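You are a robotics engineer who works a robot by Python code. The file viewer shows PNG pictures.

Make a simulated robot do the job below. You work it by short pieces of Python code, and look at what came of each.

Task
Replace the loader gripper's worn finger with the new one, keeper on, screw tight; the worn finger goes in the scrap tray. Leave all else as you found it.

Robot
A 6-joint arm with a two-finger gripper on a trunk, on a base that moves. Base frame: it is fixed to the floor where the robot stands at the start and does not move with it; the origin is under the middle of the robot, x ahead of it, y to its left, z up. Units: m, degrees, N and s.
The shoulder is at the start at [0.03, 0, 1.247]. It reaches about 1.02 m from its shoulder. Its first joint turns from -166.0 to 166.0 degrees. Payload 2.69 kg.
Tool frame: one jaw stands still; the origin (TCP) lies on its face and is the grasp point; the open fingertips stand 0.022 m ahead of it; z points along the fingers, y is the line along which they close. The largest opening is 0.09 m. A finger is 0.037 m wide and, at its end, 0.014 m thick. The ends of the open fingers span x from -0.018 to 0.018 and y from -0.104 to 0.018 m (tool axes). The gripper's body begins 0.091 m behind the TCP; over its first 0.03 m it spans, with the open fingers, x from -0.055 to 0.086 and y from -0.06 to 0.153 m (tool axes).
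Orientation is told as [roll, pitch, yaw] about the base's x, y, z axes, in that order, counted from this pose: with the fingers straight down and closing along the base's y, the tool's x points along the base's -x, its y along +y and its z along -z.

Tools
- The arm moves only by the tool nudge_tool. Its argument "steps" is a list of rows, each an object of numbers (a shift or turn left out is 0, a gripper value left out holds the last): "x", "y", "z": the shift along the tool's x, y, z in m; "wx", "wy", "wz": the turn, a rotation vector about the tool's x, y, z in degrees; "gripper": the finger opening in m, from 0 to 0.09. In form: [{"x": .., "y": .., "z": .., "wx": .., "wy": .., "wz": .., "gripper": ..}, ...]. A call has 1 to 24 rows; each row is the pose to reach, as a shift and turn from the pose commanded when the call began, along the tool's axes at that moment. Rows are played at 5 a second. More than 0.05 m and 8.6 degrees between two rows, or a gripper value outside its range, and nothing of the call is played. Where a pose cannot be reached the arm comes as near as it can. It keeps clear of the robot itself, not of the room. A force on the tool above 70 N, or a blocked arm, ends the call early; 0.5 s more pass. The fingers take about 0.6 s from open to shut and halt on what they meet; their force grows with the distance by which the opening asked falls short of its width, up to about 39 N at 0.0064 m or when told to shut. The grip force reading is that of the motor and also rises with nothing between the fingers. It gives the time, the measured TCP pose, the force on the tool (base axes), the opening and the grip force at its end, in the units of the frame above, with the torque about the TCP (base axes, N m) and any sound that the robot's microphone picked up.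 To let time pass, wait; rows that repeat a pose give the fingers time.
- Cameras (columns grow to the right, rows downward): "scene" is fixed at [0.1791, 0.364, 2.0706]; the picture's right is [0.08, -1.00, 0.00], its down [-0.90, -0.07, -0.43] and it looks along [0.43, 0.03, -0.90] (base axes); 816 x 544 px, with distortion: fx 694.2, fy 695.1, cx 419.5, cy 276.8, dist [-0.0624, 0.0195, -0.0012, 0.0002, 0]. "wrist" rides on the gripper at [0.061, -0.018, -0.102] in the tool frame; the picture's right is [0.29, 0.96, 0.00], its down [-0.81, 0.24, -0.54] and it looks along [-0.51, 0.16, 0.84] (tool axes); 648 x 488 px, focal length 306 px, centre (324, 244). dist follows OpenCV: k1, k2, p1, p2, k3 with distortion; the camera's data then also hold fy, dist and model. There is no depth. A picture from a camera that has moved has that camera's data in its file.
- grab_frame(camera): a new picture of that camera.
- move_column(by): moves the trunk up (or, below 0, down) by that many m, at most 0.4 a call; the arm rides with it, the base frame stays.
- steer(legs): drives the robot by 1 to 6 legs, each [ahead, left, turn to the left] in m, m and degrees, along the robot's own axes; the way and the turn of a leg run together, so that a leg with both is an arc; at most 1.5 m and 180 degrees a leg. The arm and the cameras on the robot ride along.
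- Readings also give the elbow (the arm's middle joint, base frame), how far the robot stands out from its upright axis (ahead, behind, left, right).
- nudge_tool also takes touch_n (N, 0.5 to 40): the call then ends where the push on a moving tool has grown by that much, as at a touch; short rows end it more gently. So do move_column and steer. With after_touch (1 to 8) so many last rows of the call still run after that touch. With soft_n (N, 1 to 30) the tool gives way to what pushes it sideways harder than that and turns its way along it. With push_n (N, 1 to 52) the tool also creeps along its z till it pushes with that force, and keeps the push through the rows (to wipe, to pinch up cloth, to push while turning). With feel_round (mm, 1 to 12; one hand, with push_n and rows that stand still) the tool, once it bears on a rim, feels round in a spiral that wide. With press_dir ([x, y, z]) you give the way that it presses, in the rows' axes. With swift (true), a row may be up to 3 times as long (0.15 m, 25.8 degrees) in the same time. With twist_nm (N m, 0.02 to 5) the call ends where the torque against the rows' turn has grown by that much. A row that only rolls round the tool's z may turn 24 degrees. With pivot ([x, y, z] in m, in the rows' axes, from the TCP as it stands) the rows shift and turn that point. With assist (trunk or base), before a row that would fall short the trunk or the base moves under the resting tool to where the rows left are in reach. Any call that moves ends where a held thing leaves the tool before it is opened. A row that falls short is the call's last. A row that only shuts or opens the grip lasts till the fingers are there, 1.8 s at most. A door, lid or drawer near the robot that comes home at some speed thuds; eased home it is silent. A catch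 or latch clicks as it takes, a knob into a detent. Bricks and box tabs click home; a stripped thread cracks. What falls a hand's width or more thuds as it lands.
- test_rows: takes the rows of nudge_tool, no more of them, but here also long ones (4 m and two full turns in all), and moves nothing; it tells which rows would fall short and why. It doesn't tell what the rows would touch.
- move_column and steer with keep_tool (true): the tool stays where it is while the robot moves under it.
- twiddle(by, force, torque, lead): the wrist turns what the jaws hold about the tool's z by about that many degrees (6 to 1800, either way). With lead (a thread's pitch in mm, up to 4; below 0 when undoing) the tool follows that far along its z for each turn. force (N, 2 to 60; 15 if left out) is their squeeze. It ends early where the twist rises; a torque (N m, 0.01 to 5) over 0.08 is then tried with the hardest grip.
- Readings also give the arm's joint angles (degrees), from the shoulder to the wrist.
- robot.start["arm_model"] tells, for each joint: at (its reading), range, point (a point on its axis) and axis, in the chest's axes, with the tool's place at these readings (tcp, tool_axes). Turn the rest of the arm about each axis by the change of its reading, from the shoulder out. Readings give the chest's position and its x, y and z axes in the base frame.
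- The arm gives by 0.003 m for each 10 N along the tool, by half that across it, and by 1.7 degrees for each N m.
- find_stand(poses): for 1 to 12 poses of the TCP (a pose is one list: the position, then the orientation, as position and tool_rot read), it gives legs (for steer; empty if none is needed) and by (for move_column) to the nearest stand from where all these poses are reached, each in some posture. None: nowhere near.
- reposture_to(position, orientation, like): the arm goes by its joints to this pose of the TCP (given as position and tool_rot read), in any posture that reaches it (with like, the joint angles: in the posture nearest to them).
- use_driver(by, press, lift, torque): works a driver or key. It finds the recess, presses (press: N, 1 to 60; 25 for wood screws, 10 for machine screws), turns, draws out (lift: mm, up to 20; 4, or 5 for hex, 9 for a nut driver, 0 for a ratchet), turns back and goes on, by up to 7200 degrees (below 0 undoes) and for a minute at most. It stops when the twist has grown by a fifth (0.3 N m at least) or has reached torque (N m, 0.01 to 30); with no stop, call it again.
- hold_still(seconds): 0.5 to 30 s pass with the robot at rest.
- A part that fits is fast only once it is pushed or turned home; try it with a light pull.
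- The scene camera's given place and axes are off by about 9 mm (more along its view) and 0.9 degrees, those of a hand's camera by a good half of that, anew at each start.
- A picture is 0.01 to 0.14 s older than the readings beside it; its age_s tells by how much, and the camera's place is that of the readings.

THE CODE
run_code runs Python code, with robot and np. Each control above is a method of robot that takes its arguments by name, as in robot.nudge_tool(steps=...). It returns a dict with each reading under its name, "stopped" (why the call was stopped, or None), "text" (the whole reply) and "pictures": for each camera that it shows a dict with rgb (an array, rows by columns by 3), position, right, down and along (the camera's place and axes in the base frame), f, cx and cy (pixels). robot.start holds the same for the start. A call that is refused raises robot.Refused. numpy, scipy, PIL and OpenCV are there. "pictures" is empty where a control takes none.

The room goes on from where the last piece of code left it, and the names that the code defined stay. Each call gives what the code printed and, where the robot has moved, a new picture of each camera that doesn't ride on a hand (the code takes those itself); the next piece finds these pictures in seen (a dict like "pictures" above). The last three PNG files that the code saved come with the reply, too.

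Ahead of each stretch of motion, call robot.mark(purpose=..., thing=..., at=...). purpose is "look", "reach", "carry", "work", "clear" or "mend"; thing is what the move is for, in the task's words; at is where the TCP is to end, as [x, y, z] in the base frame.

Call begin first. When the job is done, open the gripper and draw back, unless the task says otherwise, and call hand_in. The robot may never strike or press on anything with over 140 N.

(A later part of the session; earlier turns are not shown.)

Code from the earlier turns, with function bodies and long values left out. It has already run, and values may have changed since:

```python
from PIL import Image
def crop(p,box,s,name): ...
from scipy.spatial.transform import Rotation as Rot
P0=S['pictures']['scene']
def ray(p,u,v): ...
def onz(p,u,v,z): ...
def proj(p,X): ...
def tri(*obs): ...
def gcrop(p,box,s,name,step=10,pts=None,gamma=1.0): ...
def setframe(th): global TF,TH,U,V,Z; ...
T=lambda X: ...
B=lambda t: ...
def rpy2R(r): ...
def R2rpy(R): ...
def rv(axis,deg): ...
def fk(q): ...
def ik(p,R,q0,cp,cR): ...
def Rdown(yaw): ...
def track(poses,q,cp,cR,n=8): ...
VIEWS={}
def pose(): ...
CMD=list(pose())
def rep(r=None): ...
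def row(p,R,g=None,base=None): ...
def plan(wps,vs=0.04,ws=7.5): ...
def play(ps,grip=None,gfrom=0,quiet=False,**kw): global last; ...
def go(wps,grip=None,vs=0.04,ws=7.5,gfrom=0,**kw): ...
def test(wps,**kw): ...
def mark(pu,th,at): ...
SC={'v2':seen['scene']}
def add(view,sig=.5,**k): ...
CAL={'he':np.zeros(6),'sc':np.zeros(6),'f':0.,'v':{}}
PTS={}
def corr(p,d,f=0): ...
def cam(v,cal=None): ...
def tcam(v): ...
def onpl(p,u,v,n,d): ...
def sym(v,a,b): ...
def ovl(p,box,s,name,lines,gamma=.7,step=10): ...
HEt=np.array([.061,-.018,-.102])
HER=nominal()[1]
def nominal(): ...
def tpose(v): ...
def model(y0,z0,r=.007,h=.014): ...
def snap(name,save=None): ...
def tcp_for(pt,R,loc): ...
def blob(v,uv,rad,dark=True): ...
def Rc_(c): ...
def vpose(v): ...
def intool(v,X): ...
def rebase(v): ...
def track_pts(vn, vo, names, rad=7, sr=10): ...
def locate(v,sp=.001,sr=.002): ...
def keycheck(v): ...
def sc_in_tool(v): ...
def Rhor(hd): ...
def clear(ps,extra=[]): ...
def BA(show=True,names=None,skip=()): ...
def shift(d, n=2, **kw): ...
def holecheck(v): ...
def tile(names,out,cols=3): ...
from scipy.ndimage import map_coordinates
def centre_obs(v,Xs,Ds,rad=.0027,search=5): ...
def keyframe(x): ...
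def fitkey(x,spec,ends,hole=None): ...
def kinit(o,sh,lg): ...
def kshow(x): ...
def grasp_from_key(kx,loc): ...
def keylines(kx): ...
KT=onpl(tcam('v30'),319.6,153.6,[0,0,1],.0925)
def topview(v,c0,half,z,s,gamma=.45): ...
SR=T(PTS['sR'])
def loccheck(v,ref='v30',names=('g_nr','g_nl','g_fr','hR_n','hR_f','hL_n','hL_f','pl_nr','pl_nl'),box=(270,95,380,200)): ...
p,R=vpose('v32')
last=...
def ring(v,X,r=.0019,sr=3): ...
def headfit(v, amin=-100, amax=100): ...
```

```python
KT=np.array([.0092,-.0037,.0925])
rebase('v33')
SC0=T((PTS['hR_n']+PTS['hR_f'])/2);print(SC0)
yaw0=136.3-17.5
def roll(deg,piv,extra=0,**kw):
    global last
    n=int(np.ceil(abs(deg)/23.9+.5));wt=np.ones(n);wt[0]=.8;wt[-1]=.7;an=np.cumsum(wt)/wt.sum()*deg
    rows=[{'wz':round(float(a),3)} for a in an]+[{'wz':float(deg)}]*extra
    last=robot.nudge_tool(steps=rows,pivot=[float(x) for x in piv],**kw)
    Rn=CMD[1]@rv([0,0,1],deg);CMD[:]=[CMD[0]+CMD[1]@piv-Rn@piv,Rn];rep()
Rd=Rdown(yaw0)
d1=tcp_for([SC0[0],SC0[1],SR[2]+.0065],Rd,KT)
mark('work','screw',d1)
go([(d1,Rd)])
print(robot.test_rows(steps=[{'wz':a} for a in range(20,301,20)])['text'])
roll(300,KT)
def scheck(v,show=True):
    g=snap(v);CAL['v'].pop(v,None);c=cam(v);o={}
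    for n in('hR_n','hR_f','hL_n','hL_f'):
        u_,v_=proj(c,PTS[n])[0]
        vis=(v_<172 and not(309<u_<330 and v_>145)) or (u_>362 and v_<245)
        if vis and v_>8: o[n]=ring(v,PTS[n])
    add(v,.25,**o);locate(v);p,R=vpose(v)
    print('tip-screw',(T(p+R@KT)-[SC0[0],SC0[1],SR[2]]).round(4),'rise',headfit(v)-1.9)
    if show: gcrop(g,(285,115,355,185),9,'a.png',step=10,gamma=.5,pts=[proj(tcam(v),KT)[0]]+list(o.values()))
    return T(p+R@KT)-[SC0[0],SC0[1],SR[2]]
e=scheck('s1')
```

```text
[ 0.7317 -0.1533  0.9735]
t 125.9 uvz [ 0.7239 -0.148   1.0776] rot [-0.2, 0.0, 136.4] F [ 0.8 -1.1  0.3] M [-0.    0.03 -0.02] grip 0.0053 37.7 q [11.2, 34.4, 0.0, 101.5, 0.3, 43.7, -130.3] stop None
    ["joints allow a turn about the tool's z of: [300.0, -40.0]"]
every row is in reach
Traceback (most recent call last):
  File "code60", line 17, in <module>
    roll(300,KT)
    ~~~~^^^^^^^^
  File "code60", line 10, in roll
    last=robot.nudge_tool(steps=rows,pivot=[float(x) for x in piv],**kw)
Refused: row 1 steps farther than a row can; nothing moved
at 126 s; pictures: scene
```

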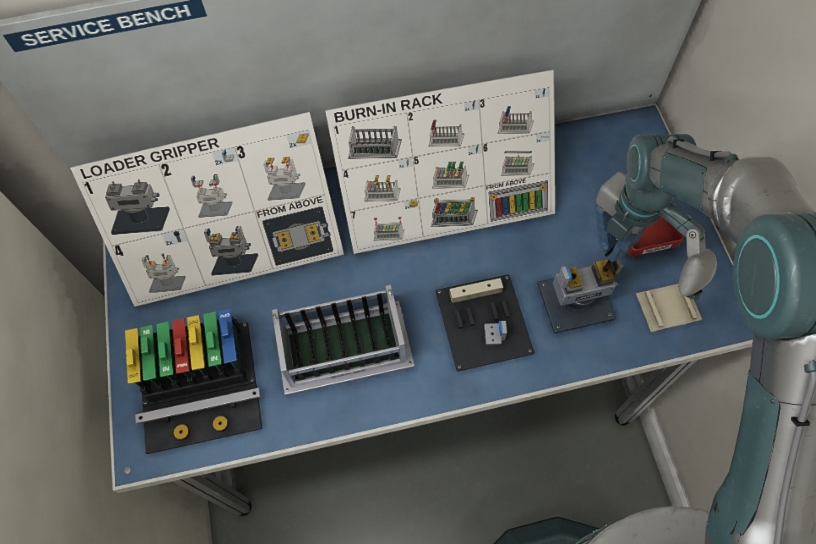

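```python
def rollps(deg,piv,start=None,dz=0.,step=20,d=(0,0,0)):
    p0,Ra=start or CMD
    n=int(np.ceil(abs(deg)/step+1));wt=np.ones(n);wt[0]=.55;wt[-1]=.45;fr=np.cumsum(wt)/wt.sum()
    out=[]
    for s in fr:
        Rn=Ra@rv([0,0,1],deg*s);out.append((p0+Ra@piv-Rn@piv+(Z*dz+B(d))*s,Rn))
    return out
def scheck(v,show=True):
    g=snap(v);CAL['v'].pop(v,None);c=cam(v);o={}
    for n in('hR_n','hR_f','hL_n','hL_f'):
        u_,v_=proj(c,PTS[n])[0]
        vis=(v_<172 and not(309<u_<330 and v_>145)) or (u_>362 and v_<245)
        if vis and v_>8: o[n]=ring(v,PTS[n])
    add(v,.25,**o);locate(v);p,R=vpose(v)
    print('tip-screw',(T(p+R@KT)-[SC0[0],SC0[1],SR[2]]).round(4),'rise',round(headfit(v)-1.9,1))
    if show: gcrop(g,(285,115,355,185),9,'a.png',step=10,gamma=.5,pts=[proj(tcam(v),KT)[0]]+list(o.values()))
    return T(p+R@KT)-[SC0[0],SC0[1],SR[2]]
play(rollps(298,KT),swift=True)
e=scheck('s1')
```

```text
t 129.6 uvz [ 0.7212 -0.1586  1.0763] rot [0.0, 0.0, -161.5] F [-0.3 -0.9 -0.6] M [ 0.02 -0.01  0.03] grip 0.0053 37.9 q [12.3, 34.6, 0.0, 101.4, 0.1, 43.8, 166.6] stop None
    ["joints allow a turn about the tool's z of: [0.0, -340.0]"]
s1 cam-tcp [ 0.7214 -0.1576  1.0771] minus cmd mm [-1.2 -0.5 -0.6] deg [ 0.02 -0.1   0.34] | read-cmd [-1.4 -1.5 -1.4]
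loc s1 [ 0.2 -0.1 -0.9  0.2 -0.4  0.9] rms 0.68 tcp [ 0.722  -0.1576  1.0778] [  -0.01    0.11 -161.41]
tip-screw [-0.0004 -0.0004  0.0067] rise 1.1
at 130 s; pictures: scene, a.png
```

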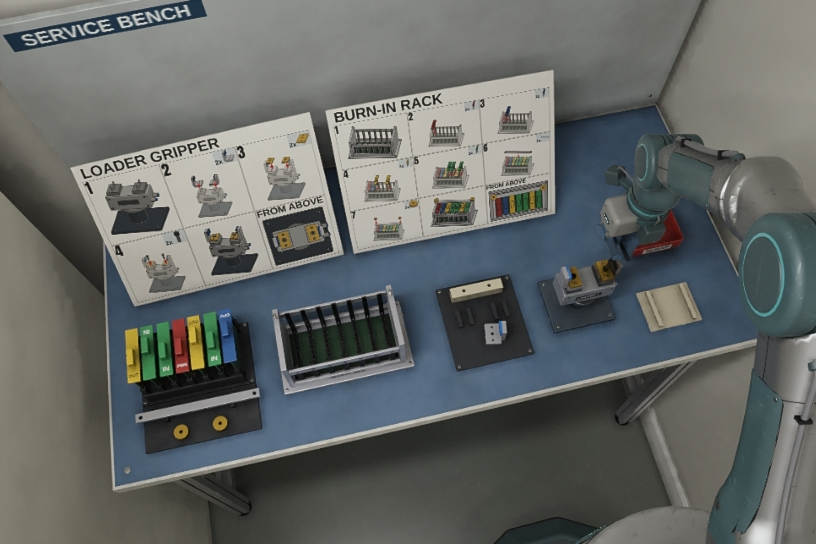

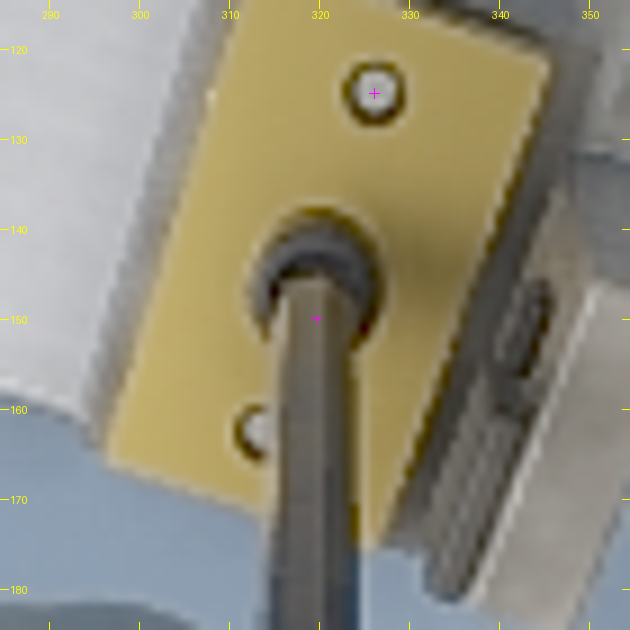

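```python
def tipz():
    g=robot.grab_frame(camera='wrist')['pictures']['wrist'];R=Rc_(g)@HER.T;p=g['position']-R@HEt
    return (T(p+R@KT)-[SC0[0],SC0[1],SR[2]]).round(4)
p0=CMD[0]+B([.0003,.0003,0]);Ra=CMD[1]
play([(p0-Z*dz,Ra) for dz in(.002,.004,.0055,.007,.0085,.010,.0115)],touch_n=5)
e=scheck('s2')
```

```text
t 131.1 uvz [ 0.7239 -0.157   1.074 ] rot [0.0, 0.0, -161.5] F [-0.4  0.2  0.7] M [ 0.    0.   -0.03] grip 0.0053 37.4 q [12.3, 35.1, 0.0, 101.3, 0.1, 43.5, 166.7] stop stopped in row 5: the force on the tool changed by as much as was asked; the commanded pose now lies on the row's line, as far along as the tool got
    ["joints allow a turn about the tool's z of: [0.0, -340.0]", "stopped in row 5: the force on the tool changed by as much as was asked; the commanded pose now lies on the row's line, as far along as the tool got"]
s2 cam-tcp [ 0.7232 -0.1577  1.0741] minus cmd mm [-0.7 -0.7  0.1] deg [0.06 0.05 0.02] | read-cmd [0. 0. 0.]
loc s2 [-0.4  0.3 -0.3 -0.2 -0.6  0.7] rms 0.81 tcp [ 0.7229 -0.1574  1.0746] [  -0.07   -0.07 -161.54]
tip-screw [ 0.0003 -0.0001  0.0034] rise 1.5
at 131 s; pictures: scene, a.png
```

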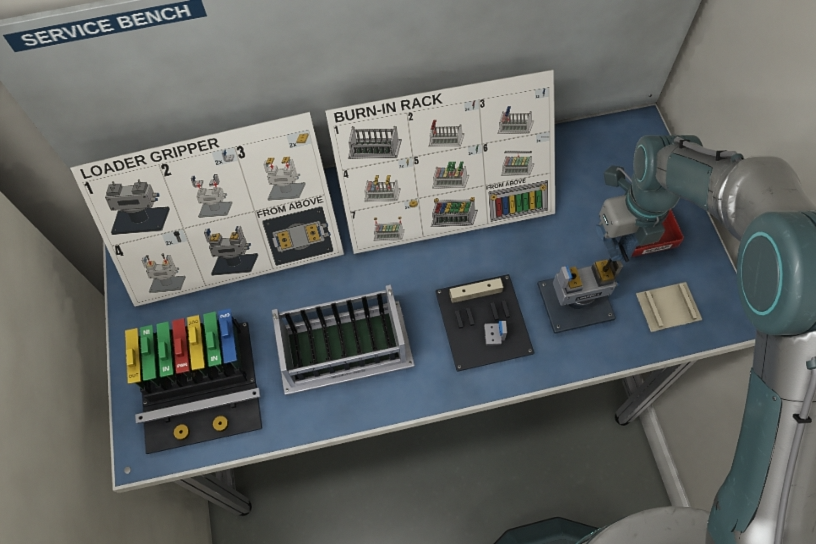

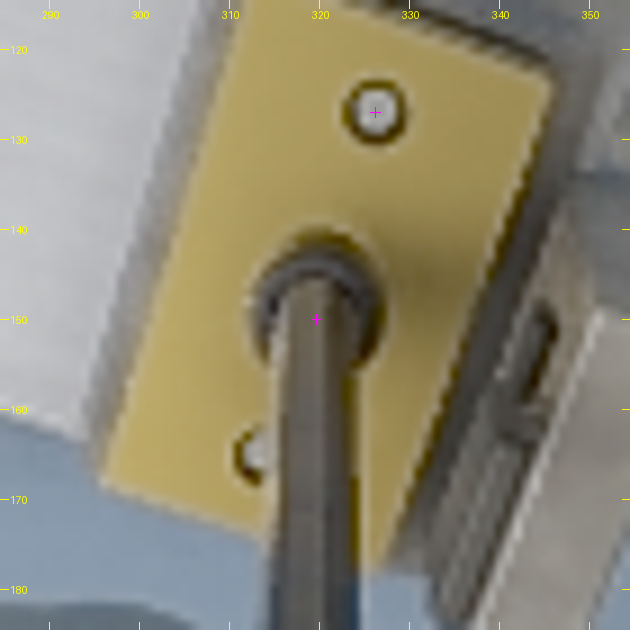

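```python
rebase('s2')
play(rollps(-60,KT,step=8.4),push_n=6)
print(tipz())
e=scheck('s3')
```

```text
t 133.3 uvz [ 0.7309 -0.1646  1.0725] rot [-0.2, -0.1, -101.9] F [-0.5 -0.9  6.6] M [0.03 0.01 0.02] grip 0.0053 37.1 q [12.7, 36.1, 0.0, 99.3, -0.1, 44.5, 106.8] stop None
    ["joints allow a turn about the tool's z of: [60.0, -280.0]"]
[-0.001   0.0002  0.0032]
s3 cam-tcp [ 0.7295 -0.1629  1.0744] minus cmd mm [-1.4  1.7  1.9] deg [-0.06 -0.18  0.11] | read-cmd [0. 0. 0.]
loc s3 [ 1.  -0.  -0.   0.1  0.6  0.6] rms 0.79 tcp [ 0.7306 -0.1631  1.0744] [   0.04   -0.04 -101.8 ]
tip-screw [ 0.0001 -0.      0.0032] rise 7.7
at 133 s; pictures: scene, a.png
```

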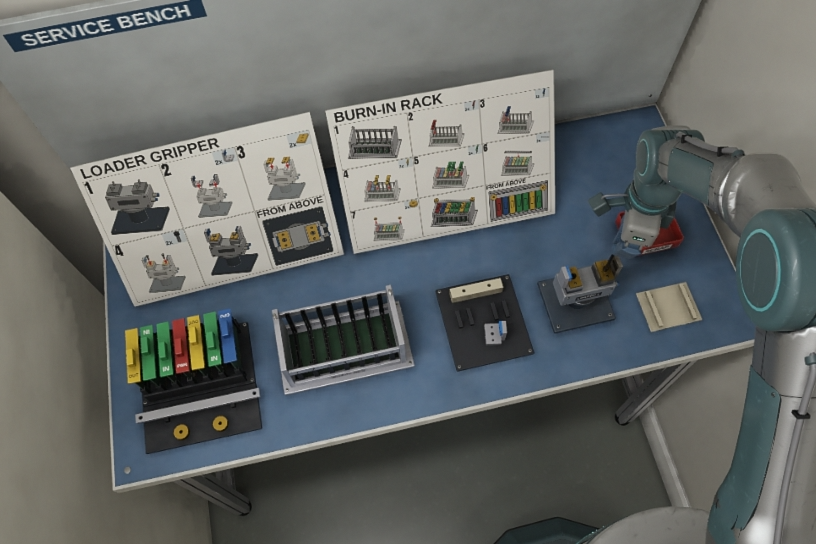

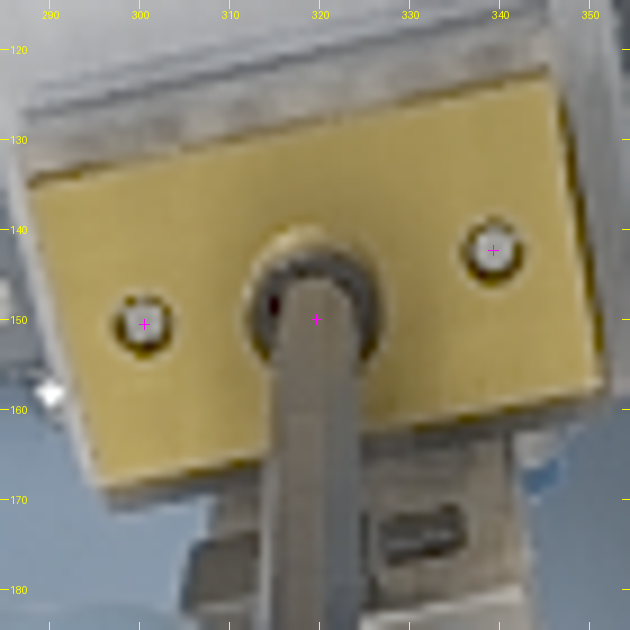

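```python
last=robot.nudge_tool(steps=[{},{},{}],push_n=6,feel_round=1.5);rep();CMD[:]=pose()
e=scheck('s4')
```

```text
t 149.9 uvz [ 0.7306 -0.1651  1.0691] rot [-0.1, 1.0, -101.2] F [-1.5 -1.   6.7] M [-0.08  0.14  0.06] grip 0.0053 37.7 q [13.0, 36.3, 0.0, 99.6, 1.1, 43.7, 105.0] stop None
    ['mean force: [-0.17, -0.26, 5.76]', "joints allow a turn about the tool's z of: [60.0, -270.0]", 'the tool went since the first touch: [0.0, -0.0004, -0.0033]']
s4 cam-tcp [ 0.7298 -0.1645  1.071 ] minus cmd mm [-0.7  0.7  1.9] deg [-0.19  0.01  0.04] | read-cmd [0. 0. 0.]
loc s4 [ 0.5 -0.5 -0.9  0.7 -0.1  1.3] rms 0.67 tcp [ 0.7305 -0.1636  1.0715] [   0.      0.87 -101.23]
tip-screw [0.0007 0.0008 0.0004] rise 7.4
at 150 s; pictures: scene, a.png
```

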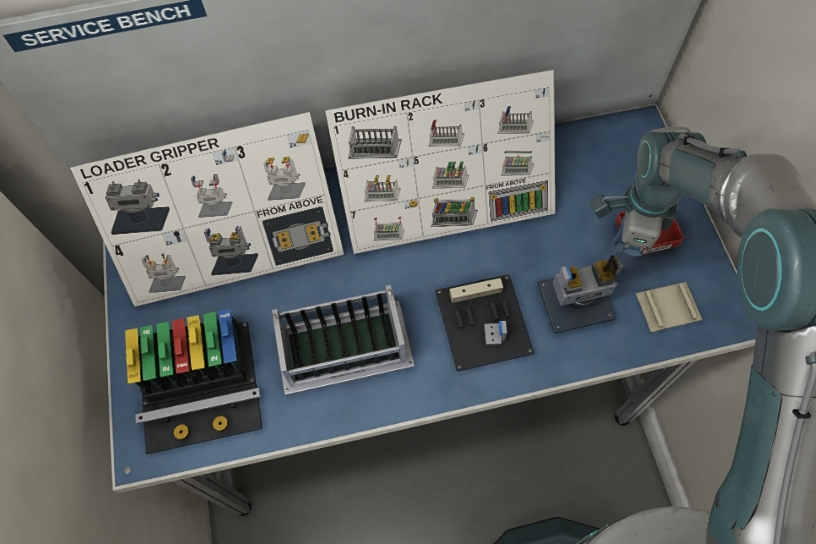

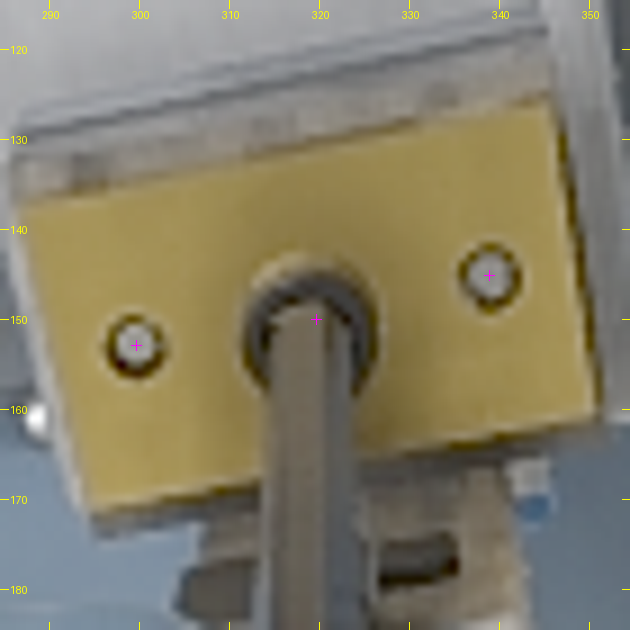

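```python
rebase('s4');print(intool('s4',B([SC0[0],SC0[1],SR[2]+.0004])))
KT=np.array([.0087,-.0040,.0925])
def stroke(deg,dz,**kw):
    # roll about the tip and end upright
    p0,Ra=CMD;tip=p0+Ra@KT;ps=rollps(deg,KT,dz=dz,step=kw.pop('step',17))
    w=np.cross(Ra[:,2],-Z);out=[]
    for i,(p,R) in enumerate(ps):
        s=min(1,(i+1)/6);Rn=Rot.from_rotvec(w*s).as_matrix()@R;out.append((p+R@KT-Rn@KT,Rn))
    return play(out,swift=True,**kw)
stroke(-270,.0007,twist_nm=.5)
print(tipz());e=scheck('s5')
```

```text
[ 0.0082 -0.0039  0.0925]
t 153.7 uvz [ 0.7232 -0.1525  1.0697] rot [0.4, -0.5, 168.3] F [-1.6 -0.8  0.9] M [-0.06  0.2   0.  ] grip 0.0048 38.0 q [11.5, 35.5, 0.0, 100.9, -0.4, 43.9, -161.9] stop None
    ["joints allow a turn about the tool's z of: [330.0, -10.0]"]
[0.     0.001  0.0004]
s5 cam-tcp [ 0.723  -0.1512  1.0716] minus cmd mm [ 0.7  1.  -0.7] deg [-0.23  0.54 -0.46] | read-cmd [ 0.9 -0.4 -2.6]
loc s5 [ 0.3 -0.8 -0.3  0.7 -0.3  1.4] rms 0.59 tcp [ 0.7238 -0.1516  1.0714] [  0.48  -0.31 168.24]
tip-screw [0.0009 0.0005 0.0002] rise 1.8
at 154 s; pictures: scene, a.png
```

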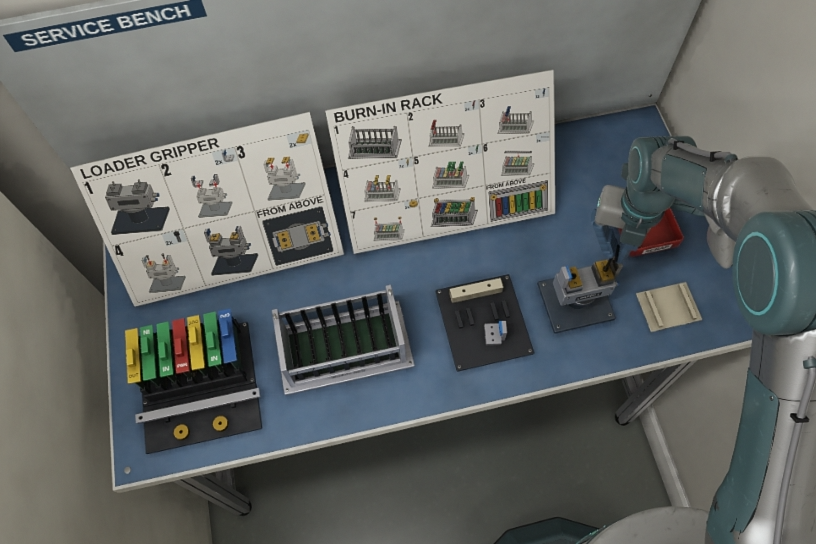

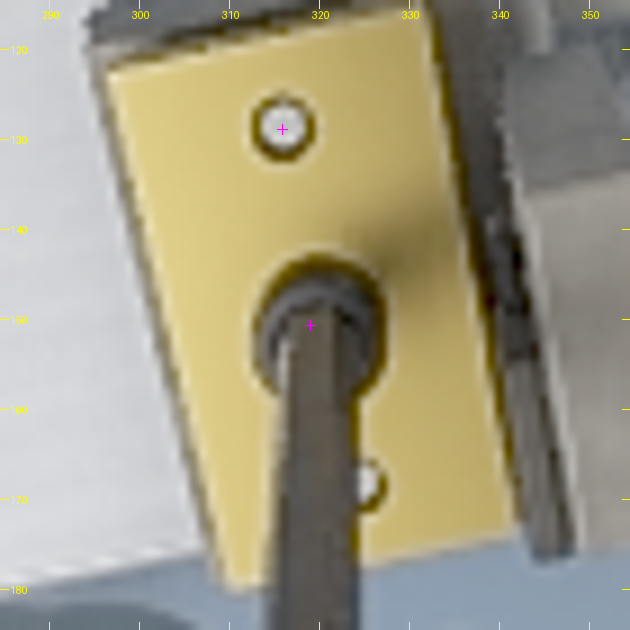

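```python
k=intool('s5',B([SC0[0],SC0[1],SR[2]+.0002]));print(k)
KT=np.array([.0084,-.0031,.0925])
def rewind(deg,lift=.0062,back=.0):
    p0,Ra=CMD;st=(p0+Z*lift,Ra)
    return play([(p0+Z*lift*.5,Ra),st,st]+rollps(deg,KT,start=st,dz=-back,step=22),swift=True)
rewind(302,.006,.001)
e=scheck('s6')
```

```text
[ 0.0082 -0.0032  0.0925]
t 157.9 uvz [ 0.7264 -0.1614  1.075 ] rot [-0.1, 0.0, -133.7] F [-1.   0.3  0. ] M [ 0.04 -0.05 -0.01] grip 0.0048 37.8 q [12.5, 35.3, 0.0, 100.5, 0.1, 44.1, 138.7] stop None
    ["joints allow a turn about the tool's z of: [30.0, -310.0]"]
s6 cam-tcp [ 0.726  -0.1596  1.076 ] minus cmd mm [ 0.7  0.7 -1.3] deg [ 0.03  0.   -0.39] | read-cmd [ 1.  -1.1 -2.3]
loc s6 [ 0.2 -0.  -0.2  0.1 -0.5  1.3] rms 0.83 tcp [ 0.7263 -0.1596  1.0762] [  -0.01    0.02 -133.7 ]
tip-screw [0.0004 0.0005 0.005 ] rise 6.5
at 158 s; pictures: scene, a.png
```

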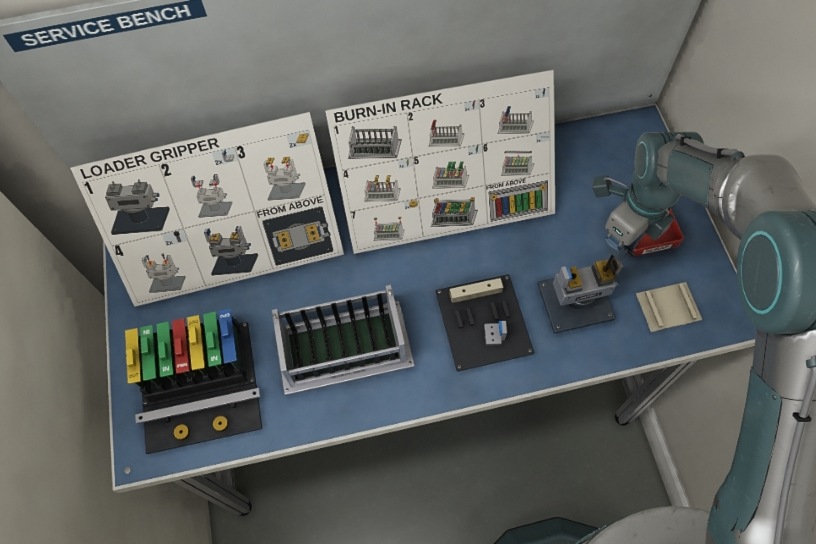

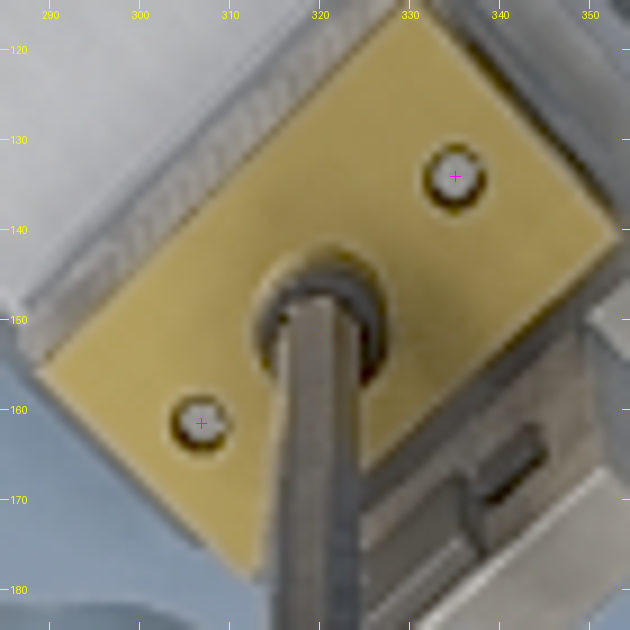

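```python
def seat(e,ztop):
    global last
    p0=CMD[0]-B([e[0],e[1],0])*.8;Ra=CMD[1];gap=max(e[2]-ztop,.0005)
    play([(p0-Z*dz,Ra) for dz in(gap*.3,gap*.7,gap+.0007,gap+.002,gap+.0035,gap+.005,gap+.006)],touch_n=6,quiet=True)
    t=tipz();print('seat',t,last['stopped'] is not None,T(last['wrist_force']).round(1))
    if t[2]>ztop-.0018:
        last=robot.nudge_tool(steps=[{},{}],push_n=6,feel_round=1.5);rep();CMD[:]=pose();t=tipz();print('felt',t)
    return t
t=seat(e,.0037)
e=scheck('s7')
```

```text
seat [-0.0015  0.0002 -0.0005] True [-0.4 -0.9  1.3]
s7 cam-tcp [ 0.7246 -0.1599  1.0707] minus cmd mm [-1.6  1.9  0.9] deg [0.07 0.02 0.07] | read-cmd [0. 0. 0.]
loc s7 [ 1.2 -0.4 -1.5  0.6  0.1  1.4] rms 0.53 tcp [ 0.7263 -0.1599  1.0717] [  -0.04   -0.03 -133.6 ]
tip-screw [0.0004 0.0002 0.0005] rise 6.1
at 160 s; pictures: scene, a.png
```

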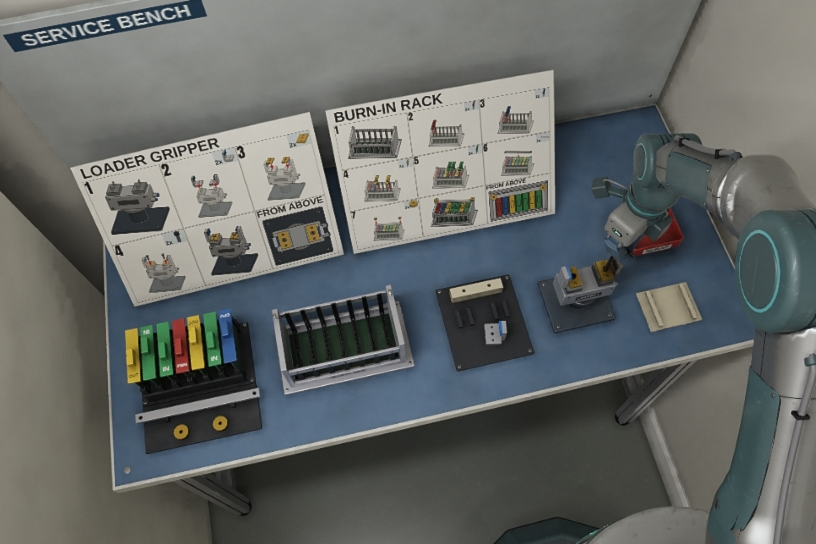

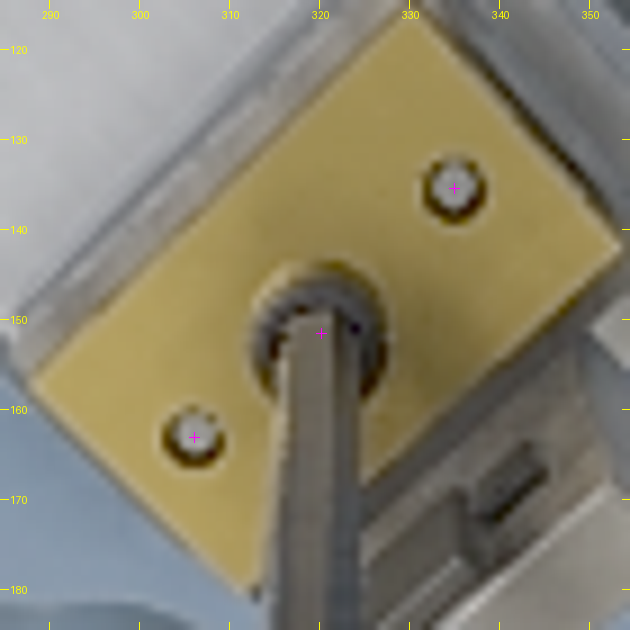

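```python
import io,contextlib
NS=[7];LOG=[]
def quietly(f,*a,**k):
    with contextlib.redirect_stdout(io.StringIO()): return f(*a,**k)
def sc(show=False):
    NS[0]+=1;v='s%d'%NS[0];return v,quietly(scheck,v,show)
def cycle(v,e,sign=-1,rise=.0008):
    rebase(v);CMD[0]=CMD[0]-B([e[0],e[1],0])*.5
    quietly(stroke,sign*302,rise-.0005,twist_nm=.5 if sign<0 else .15)
    print('stroke',last['stopped'],'F',T(last['wrist_force']).round(1),'M',T(last['torque']).round(2),'grip',last['grip_width'],'j7',last['joint angles'][6])
    if last['stopped']: return None,None
    quietly(rewind,-sign*302,.0068,.001)
    v,e2=sc();print('  aim',e2.round(4))
    seat(e2,e[2]+rise+.003)
    v,e3=sc(True);LOG.append((e3[2],tipz()[2],last['position'][2]));print('  seated',e3.round(4),np.round(LOG[-1],4),'t',last['time_s'])
    return v,e3
v='s7'
for i in range(3):
    v,e=cycle(v,e)
    if v is None: break
```

```text
stroke None F [-1.6  1.1 -1.3] M [0.06 0.14 0.  ] grip 0.0048 j7 -162.5
  aim [0.0006 0.0012 0.0058]
seat [-0.0005  0.0001  0.0002] False [0.6 0.6 5.2]
  seated [0.0003 0.0001 0.0014] [0.0014 0.0002 1.0703] t 169.9
stroke None F [ 0.2 -0.2  7.8] M [-0.04 -0.06  0.02] grip 0.0052 j7 -162.4
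  aim [-0.0005 -0.0013  0.0057]
seat [0.0005 0.001  0.0033] True [-1.  -2.1  1.2]
  seated [0.0002 0.0006 0.0047] [0.0047 0.0033 1.0755] t 179.9
stroke stopped in row 5: the torque grew by the amount asked; the commanded pose is now the measured one F [0.3 1.3 0.4] M [-0.   -0.01  0.02] grip 0.0053 j7 90.8
at 181 s; pictures: scene, a.png
```

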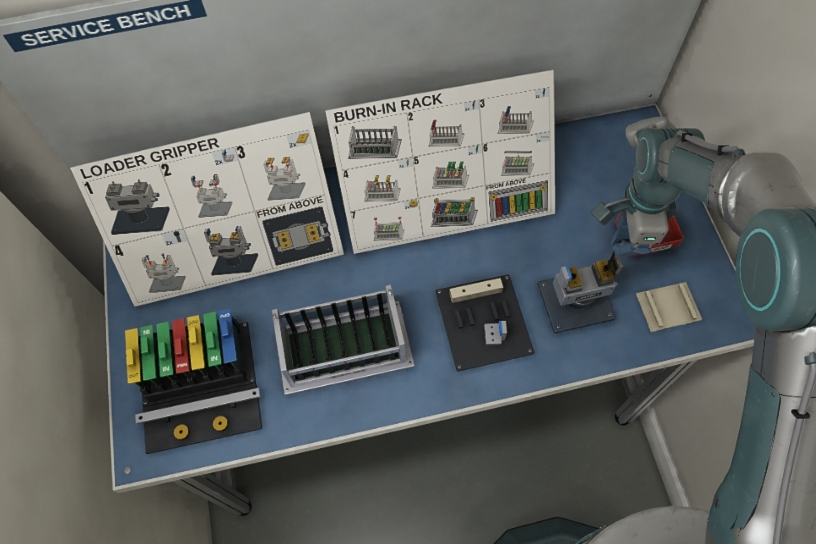

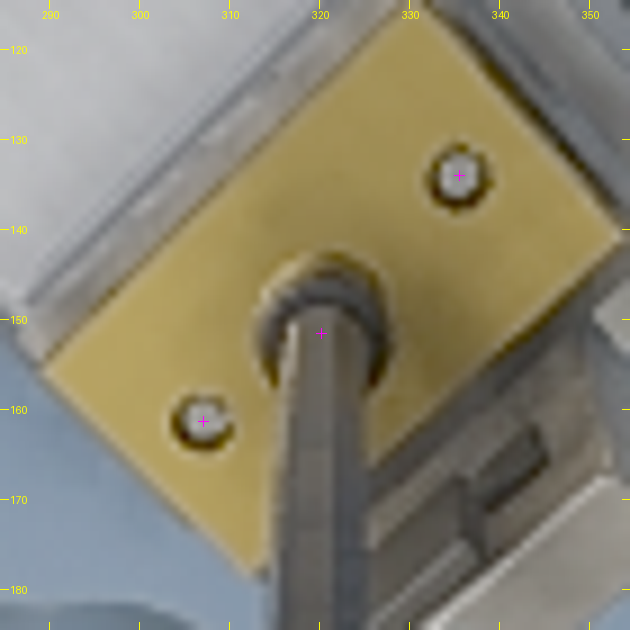

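```python
v,e=sc();print(v,e,last['text'])
fs=[]
for i,vv in enumerate(['v32','s2','s4','s7','s8','s9','s10','s11',v]):
    X0=(PTS['hR_n']+PTS['hR_f'])/2
    gcrop(VIEWS[vv],(305,135,335,167),13,'t%d.png'%i,step=5,gamma=.45,pts=proj(cam(vv),[X0]));fs.append('t%d.png'%i)
tile(fs,'a.png',3)
gcrop(VIEWS['v32'],(270,125,360,305),6,'a1.png',gamma=.45)
gcrop(VIEWS[v],(270,125,360,305),6,'a2.png',gamma=.45)
tile(['a1.png','a2.png'],'b.png',2)
def scene(n=6): return np.mean([robot.grab_frame(camera='scene')['pictures']['scene']['rgb'] for _ in range(n)],0).round().astype(np.uint8)
gcrop(P0,(588,250,626,290),16,'a1.png',gamma=.6,step=5);gcrop(scene(),(588,250,626,290),16,'a2.png',gamma=.6,step=5)
tile(['a1.png','a2.png'],'c.png',2)
```

```text
s12 [ 0.001  -0.0007  0.0048] time_s: 181.3
position: [0.7491, 0.0638, 1.0749]
tool_rot: [0.1, 0.3, -86.2]
wrist_force: [-0.1, 1.3, 0.4]
torque: [0.0, -0.01, 0.02]
grip_width: 0.0053
grip_force: 37.9
joint angles: [12.7, 36.1, 0.0, 98.9, 0.4, 44.6, 90.8]
elbow: [0.454, 0.0373, 1.5511]
joints allow a turn about the tool's z of: [80.0, -260.0]
trunk travel left (down, up): [-0.316, 0.224]
robot x, y, heading: [0.1546, 0.0049, 17.8]
stands out: [0.741, 0.27, 0.27, 0.27]
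chest position: [0.1584, 0.0051, 1.2473]
chest axes: [[0.9534, 0.3018, -0.0028], [-0.3018, 0.9534, 0.0009], [0.003, 0.0, 1.0]]
stopped in row 5: the torque grew by the amount asked; the commanded pose is now the measured one
at 181 s; pictures: a.png, b.png, c.png
```

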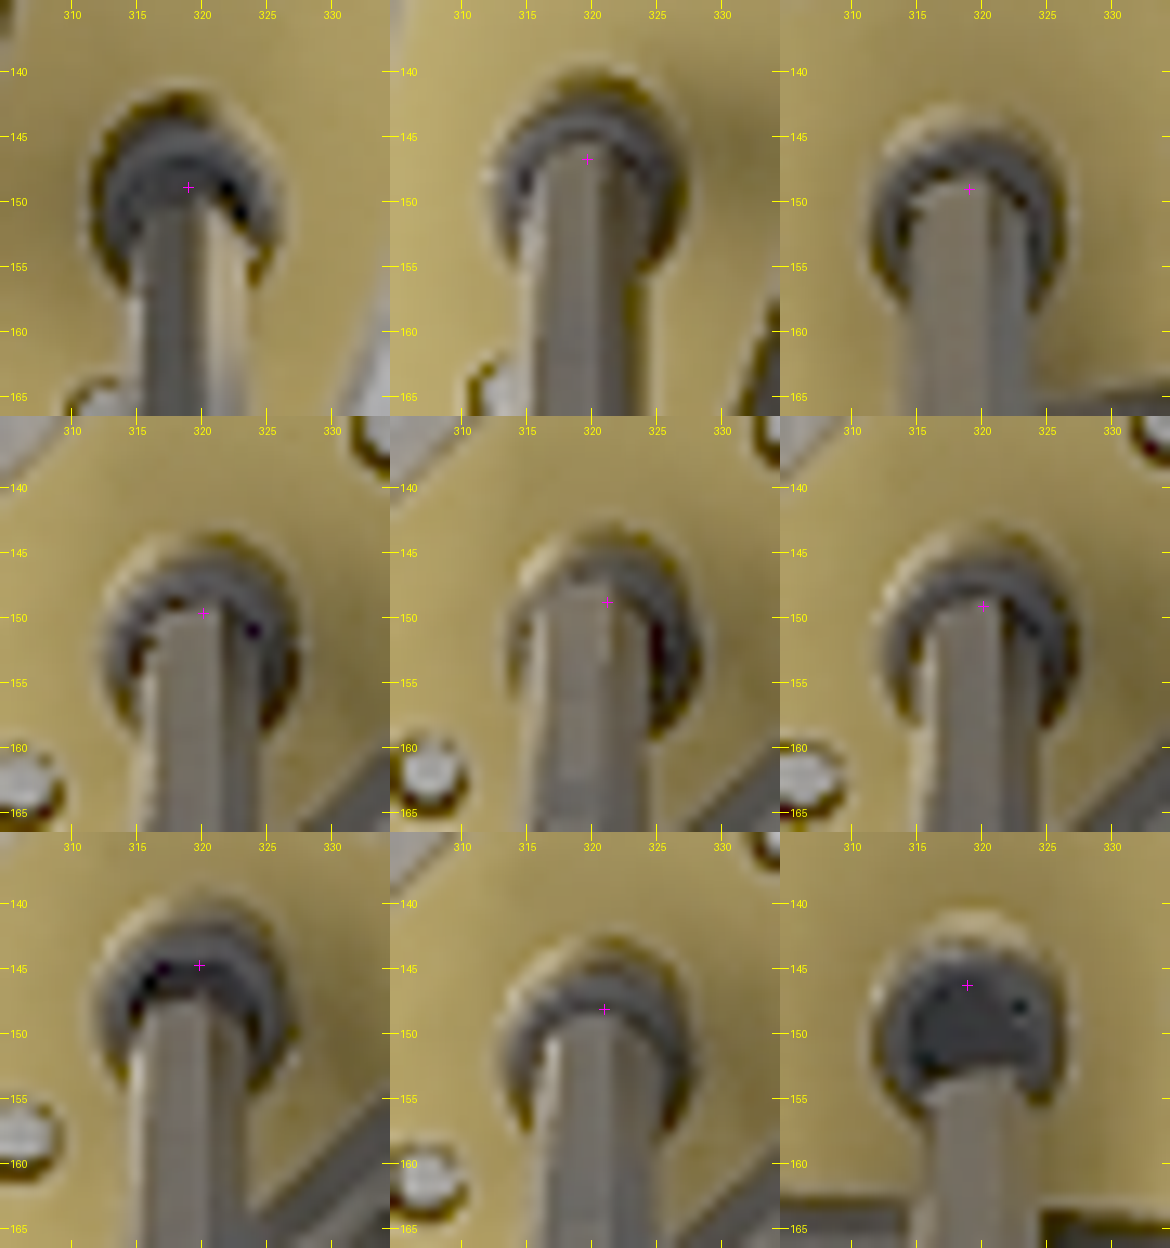

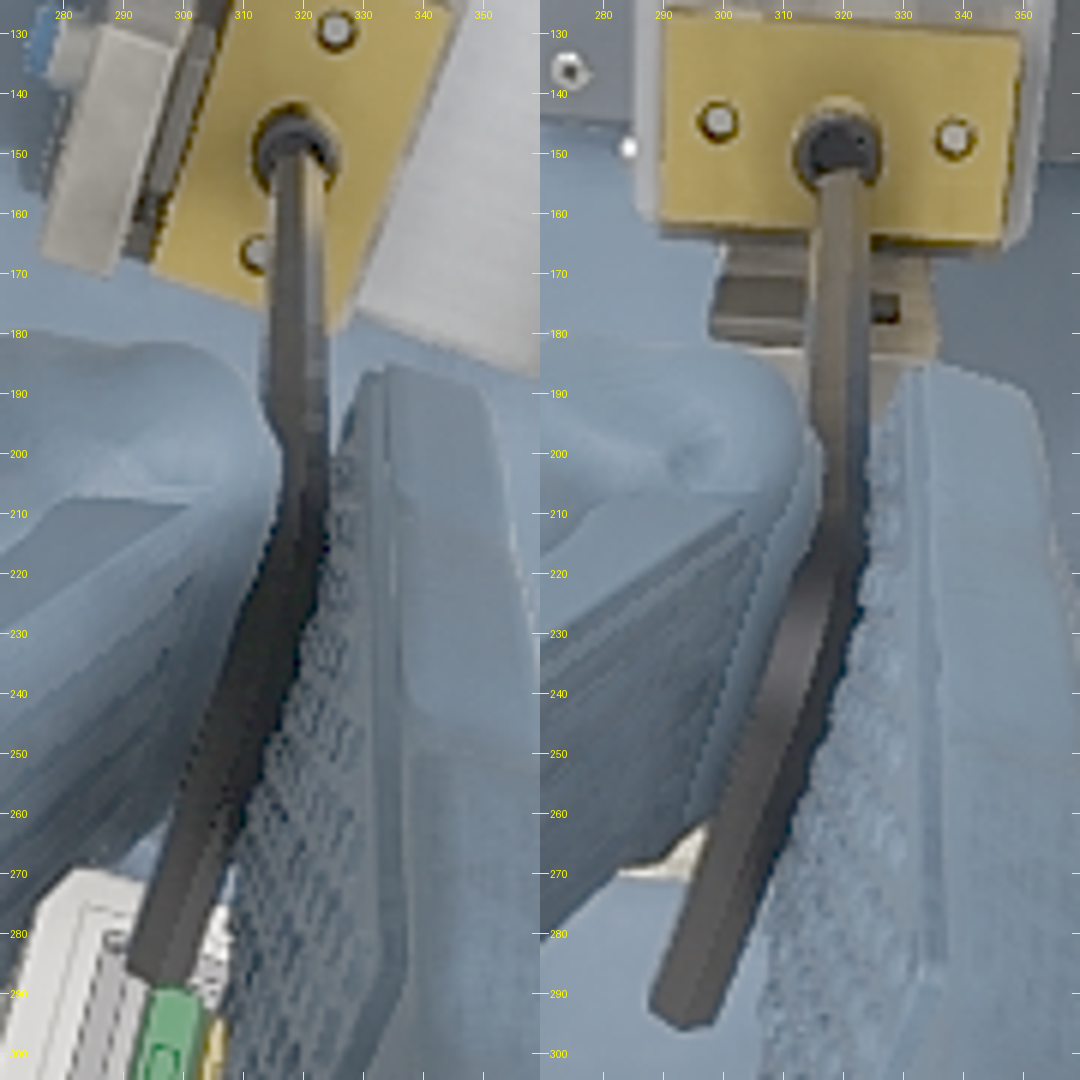

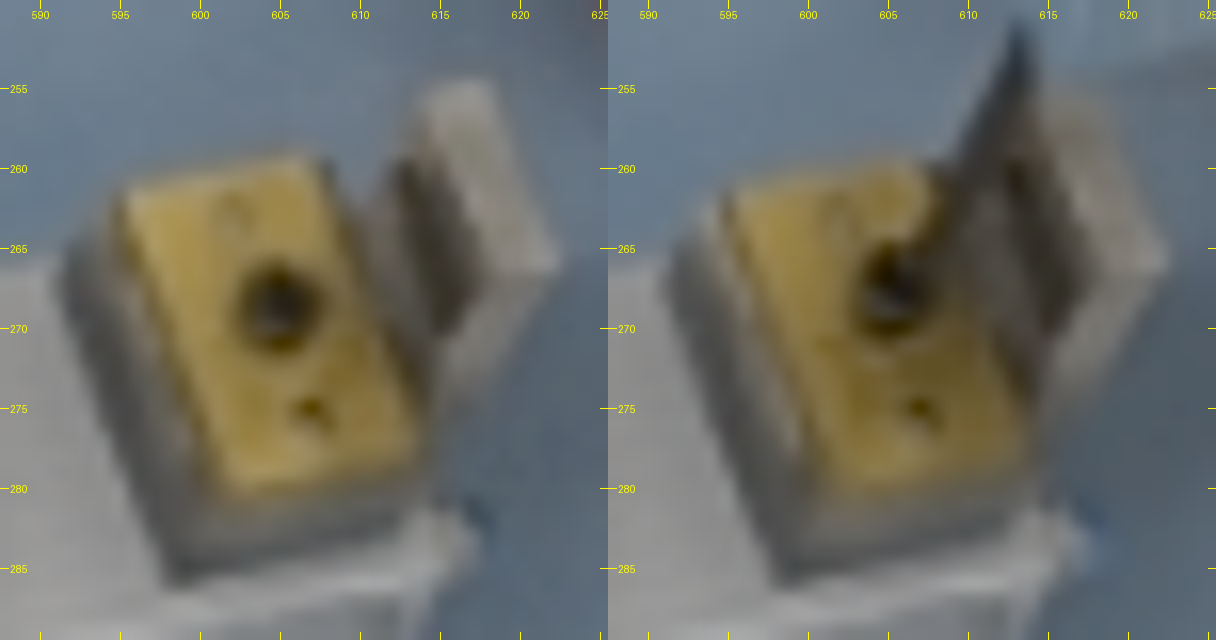

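```python
def tipfit(v,z=.0917,guess=None):
    # far edge of the key's end in the picture, along its middle
    A=np.log(VIEWS[v]['rgb'].astype(float).mean(2)+10);c=tcam(v);u0,v0=proj(c,guess if guess is not None else KT)[0]
    ys=np.arange(v0-8,v0+5,.1);pr=np.mean([map_coordinates(A,[ys,0*ys+u0+d],order=1) for d in(-1.5,-.5,.5)],0)
    G=pr[12:]-pr[:-12];y=ys[6+G.argmax()]
    return y,G.max(),onpl(c,u0,y+4.2,[0,0,1],z)
for vv in('s2','s6','s10'): print(vv,tipfit(vv))
print(tipfit('s12',guess=np.array([.005,-.003,.0917])))
def hexfit(v,ztop):
    c=cam(v);A=np.log(VIEWS[v]['rgb'].astype(float).mean(2)+10);X0=B([SC0[0],SC0[1],ztop]);out=[]
    d=c['position']-X0;a0=np.degrees(np.arctan2(*T(d)[1::-1]))
    an=a0+np.arange(-110,110,3.);rs=np.arange(.002,.004,.00003);rr=[]
    for a in an:
        e=rv(Z,a)@U;pr=map_coordinates(A,proj(c,X0+rs[:,None]*e)[:,::-1].T,order=3);G=pr[16:]-pr[:-16];rr.append(rs[8+G.argmax()])
    ar=np.radians(an);M=np.stack([0*ar+1,np.cos(ar),np.sin(ar),np.cos(6*ar),np.sin(6*ar)],1);k=np.linalg.lstsq(M,np.array(rr),rcond=None)[0]
    return (k*1e3).round(2),round(np.degrees(np.arctan2(k[4],k[3]))/6%60,1)
print('hex',hexfit('s12',.9832),hexfit('v30',.9795),hexfit('v2',.9795),'key now',(R2rpy(vpose('s12')[1])[2]-17.5)%60,'at s11',(R2rpy(vpose('s11')[1])[2]-17.5)%60)
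Image.fromarray(np.clip(topview('s12',SC0,.008,.9832,40).astype(float)*2.2-80,0,255).astype(np.uint8)).save('a.png')
```

```text
s2 (np.float64(145.61831362878792), np.float64(0.6280596754303134), array([ 0.0096, -0.0035,  0.0917]))
s6 (np.float64(147.6183136287878), np.float64(0.9705078202772399), array([ 0.0084, -0.0031,  0.0917]))
s10 (np.float64(147.5183136287878), np.float64(0.7551507804669093), array([ 0.0085, -0.0031,  0.0917]))
(np.float64(153.42206580829236), np.float64(1.0076419038800104), array([ 0.0046, -0.0029,  0.0917]))
hex (array([ 3.03,  0.18,  0.06, -0.1 , -0.1 ]), np.float64(37.5)) (array([ 2.87, -0.27,  0.21,  0.  , -0.06]), np.float64(45.6)) (array([ 2.84, -0.28,  0.32,  0.1 ,  0.08]), np.float64(6.7)) key now 16.30279770011849 at s11 28.99344353422245
at 181 s; pictures: a.png
```

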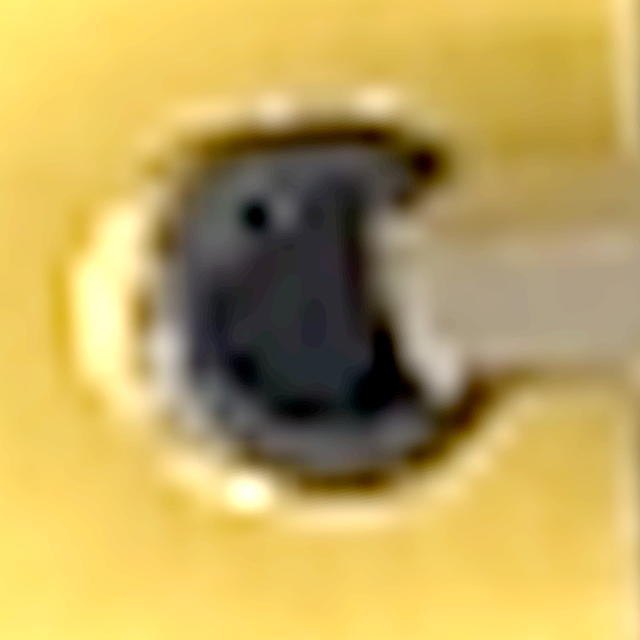

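```python
KT=np.array([.0046,-.0029,.0917])
RISE=[.0039]
def aim():
    global KT
    v,e=sc();y,q,k=tipfit(v,KT[2])
    if q>.35 and abs(k[0]-KT[0])<.002: KT=np.array([k[0],KT[1],KT[2]])
    p,R=vpose(v);e=T(p+R@KT)-[SC0[0],SC0[1],SR[2]];print('  aim',v,e.round(4),'KT',KT,round(q,2));return v,e
def seat2():
    global last
    v,e=aim();ztop=RISE[0]+.0012
    if np.linalg.norm(e[:2])>.0007:
        shift([-e[0]*.8,-e[1]*.8,0],quiet=True);v,e=aim()
    p0=CMD[0]-B([e[0],e[1],0])*.7;Ra=CMD[1];gap=max(e[2]-ztop,.0005)
    play([(p0-Z*dz,Ra) for dz in(gap*.5,gap,gap+.0012,gap+.0026,gap+.004,gap+.0052)],touch_n=6,quiet=True)
    v,e=sc(True);print('  seat',v,e.round(4),'raw',tipz()[2],'depth',round(ztop-e[2],4),'stop',last['stopped'] is not None,T(last['wrist_force']).round(1),'t',last['time_s'])
    if ztop-e[2]<.0022:
        last=robot.nudge_tool(steps=[{},{}],push_n=6,feel_round=1.5);rep();CMD[:]=pose();v,e=sc(True);print('  felt',e.round(4),'depth',round(ztop-e[2],4))
    return v,e,ztop-e[2]>=.0022
rebase('s12');mark('mend','screw',T(CMD[0]))
e=T(CMD[0]+CMD[1]@KT)-[SC0[0],SC0[1],SR[2]]
st=(CMD[0]+Z*.0022,CMD[1])
play([st]+rollps(45,KT,start=st,d=(-e[0],-e[1],0),step=12),swift=True)
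v,e,ok=seat2()
```

```text
t 183.0 uvz [ 0.73   -0.161   1.0759] rot [0.0, -0.1, -130.6] F [ 0.5  0.2 -0.7] M [ 0.01  0.03 -0.01] grip 0.0053 37.4 q [12.2, 35.4, 0.0, 99.9, -0.1, 44.6, 136.0] stop None
    ["joints allow a turn about the tool's z of: [30.0, -300.0]"]
  aim s13 [-0.0003 -0.0004  0.0075] KT [ 0.0047 -0.0029  0.0917] 1.28
  seat s14 [-0.0001 -0.0001 -0.0008] raw -0.0026 depth 0.0059 stop False [-0.6 -0.8 -0.2] t 184.5
at 184 s; pictures: scene, a.png
```

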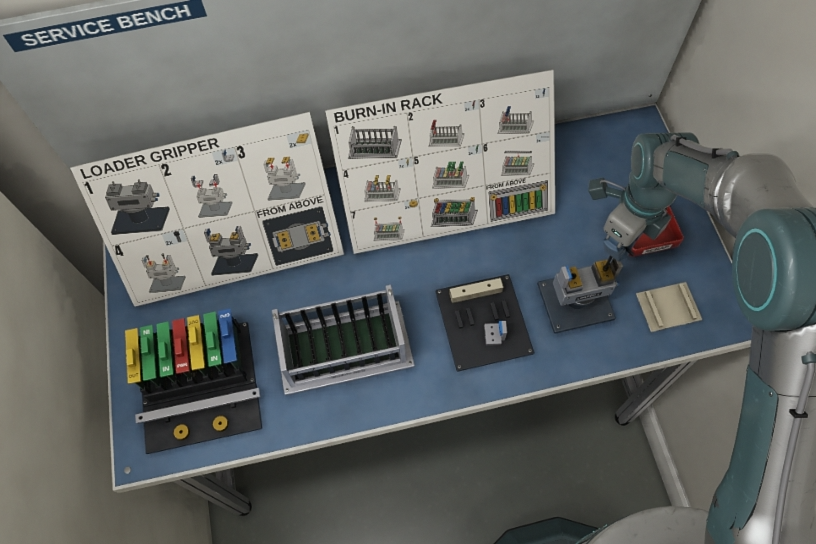

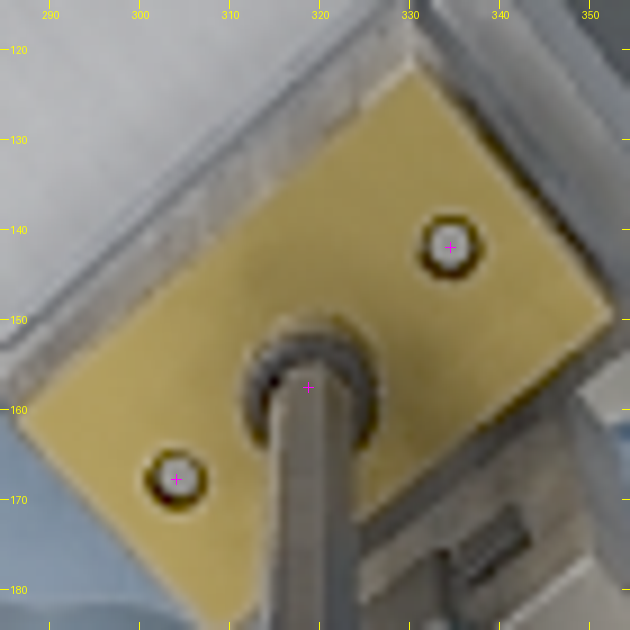

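```python
KT=np.array([.0052,-.0029,.0889])
def err(v): p,R=vpose(v);return T(p+R@KT)-[SC0[0],SC0[1],SR[2]]
def headtop(v):
    # parallax of the head's widest place against the pins -> rise
    c=cam(v);a=VIEWS[v]['rgb'].astype(float);A=(a[...,0]-a[...,2])/(a.sum(2)+30);X0=B(SC0)
    d=c['position']-X0;an=np.arctan2(d[1],d[0])+np.radians(np.r_[np.linspace(100,130,7),np.linspace(-130,-100,7)]);e=np.stack([np.cos(an),np.sin(an),0*an],1)
    L=np.log(a[...,:2].mean(2)+10);hs=np.arange(0,.024,.0001)
    s=[map_coordinates(L,proj(c,X0+Z*h+.0054*e)[:,::-1].T,order=1).mean()-map_coordinates(L,proj(c,X0+Z*h+.0044*e)[:,::-1].T,order=1).mean() for h in hs]
    return round(hs[np.argmax(s)]*1e3-6,1)
print([(vv,headtop(vv)) for vv in('v32','s1','s2','s6','s7','s9','s10','s13','s14')])
def cycle(v,sign=-1,ang=302):
    e=err(v);rebase(v);CMD[0]=CMD[0]-B([e[0],e[1],0])*.5;rise=-sign*.00083
    quietly(stroke,sign*ang,rise-.0003,twist_nm=.4 if sign<0 else .15)
    print('stroke',last['stopped'],'F',T(last['wrist_force']).round(1),'M',T(last['torque']).round(2),'grip',last['grip_width'],'j7',last['joint angles'][6],[l for l in last['text'].split('\n') if 'sound' in l or 'heard' in l])
    if last['stopped']: return None,False
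    RISE[0]+=rise
    quietly(rewind,-sign*ang,.0068,.001)
    v,e,ok=seat2();print('  RISE',round(RISE[0],4),'seen',headtop(v));return v,ok
mark('work','screw',T(CMD[0]))
for i in range(3):
    v,ok=cycle(v)
    if not ok: break
```

```text
[('v32', np.float64(-0.8)), ('s1', np.float64(0.8)), ('s2', np.float64(0.8)), ('s6', np.float64(2.2)), ('s7', np.float64(1.7)), ('s9', np.float64(2.3)), ('s10', np.float64(2.9)), ('s13', np.float64(4.2)), ('s14', np.float64(2.3))]
stroke None F [-0.8  0.1  0.7] M [0.02 0.05 0.  ] grip 0.0053 j7 -165.3 []
  aim s15 [0.0008 0.0012 0.0086] KT [ 0.0054 -0.0029  0.0889] 0.96
  aim s16 [-0.      0.0012  0.0084] KT [ 0.0054 -0.0029  0.0889] 1.17
  seat s17 [ 0.0005 -0.0002  0.0024] raw 0.0026 depth 0.0036 stop False [-0.5 -0.   1.2] t 195.0
  RISE 0.0047 seen 4.6
stroke None F [-1.7  0.6  4. ] M [0.11 0.08 0.  ] grip 0.0053 j7 -166.5 []
  aim s18 [-0.0001 -0.0006  0.0073] KT [ 0.0049 -0.0029  0.0889] 1.28
  seat s19 [ 0.     -0.0006  0.0023] raw 0.0019 depth 0.0045 stop False [ 0.5 -0.5  1.1] t 204.9
  RISE 0.0056 seen 4.9
stroke None F [-0.   2.3  1.2] M [0.1  0.01 0.  ] grip 0.0053 j7 -165.9 []
  aim s20 [-0.0007 -0.0009  0.0076] KT [ 0.0047 -0.0029  0.0889] 0.9
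  aim s21 [-0.0001 -0.0004  0.0086] KT [ 0.0047 -0.0029  0.0889] 1.13
  seat s22 [ 0.0008 -0.0002  0.002 ] raw 0.0003 depth 0.0056 stop False [-0.7 -1.2  2.9] t 215.5
  RISE 0.0064 seen 3.3
at 216 s; pictures: scene, a.png
```

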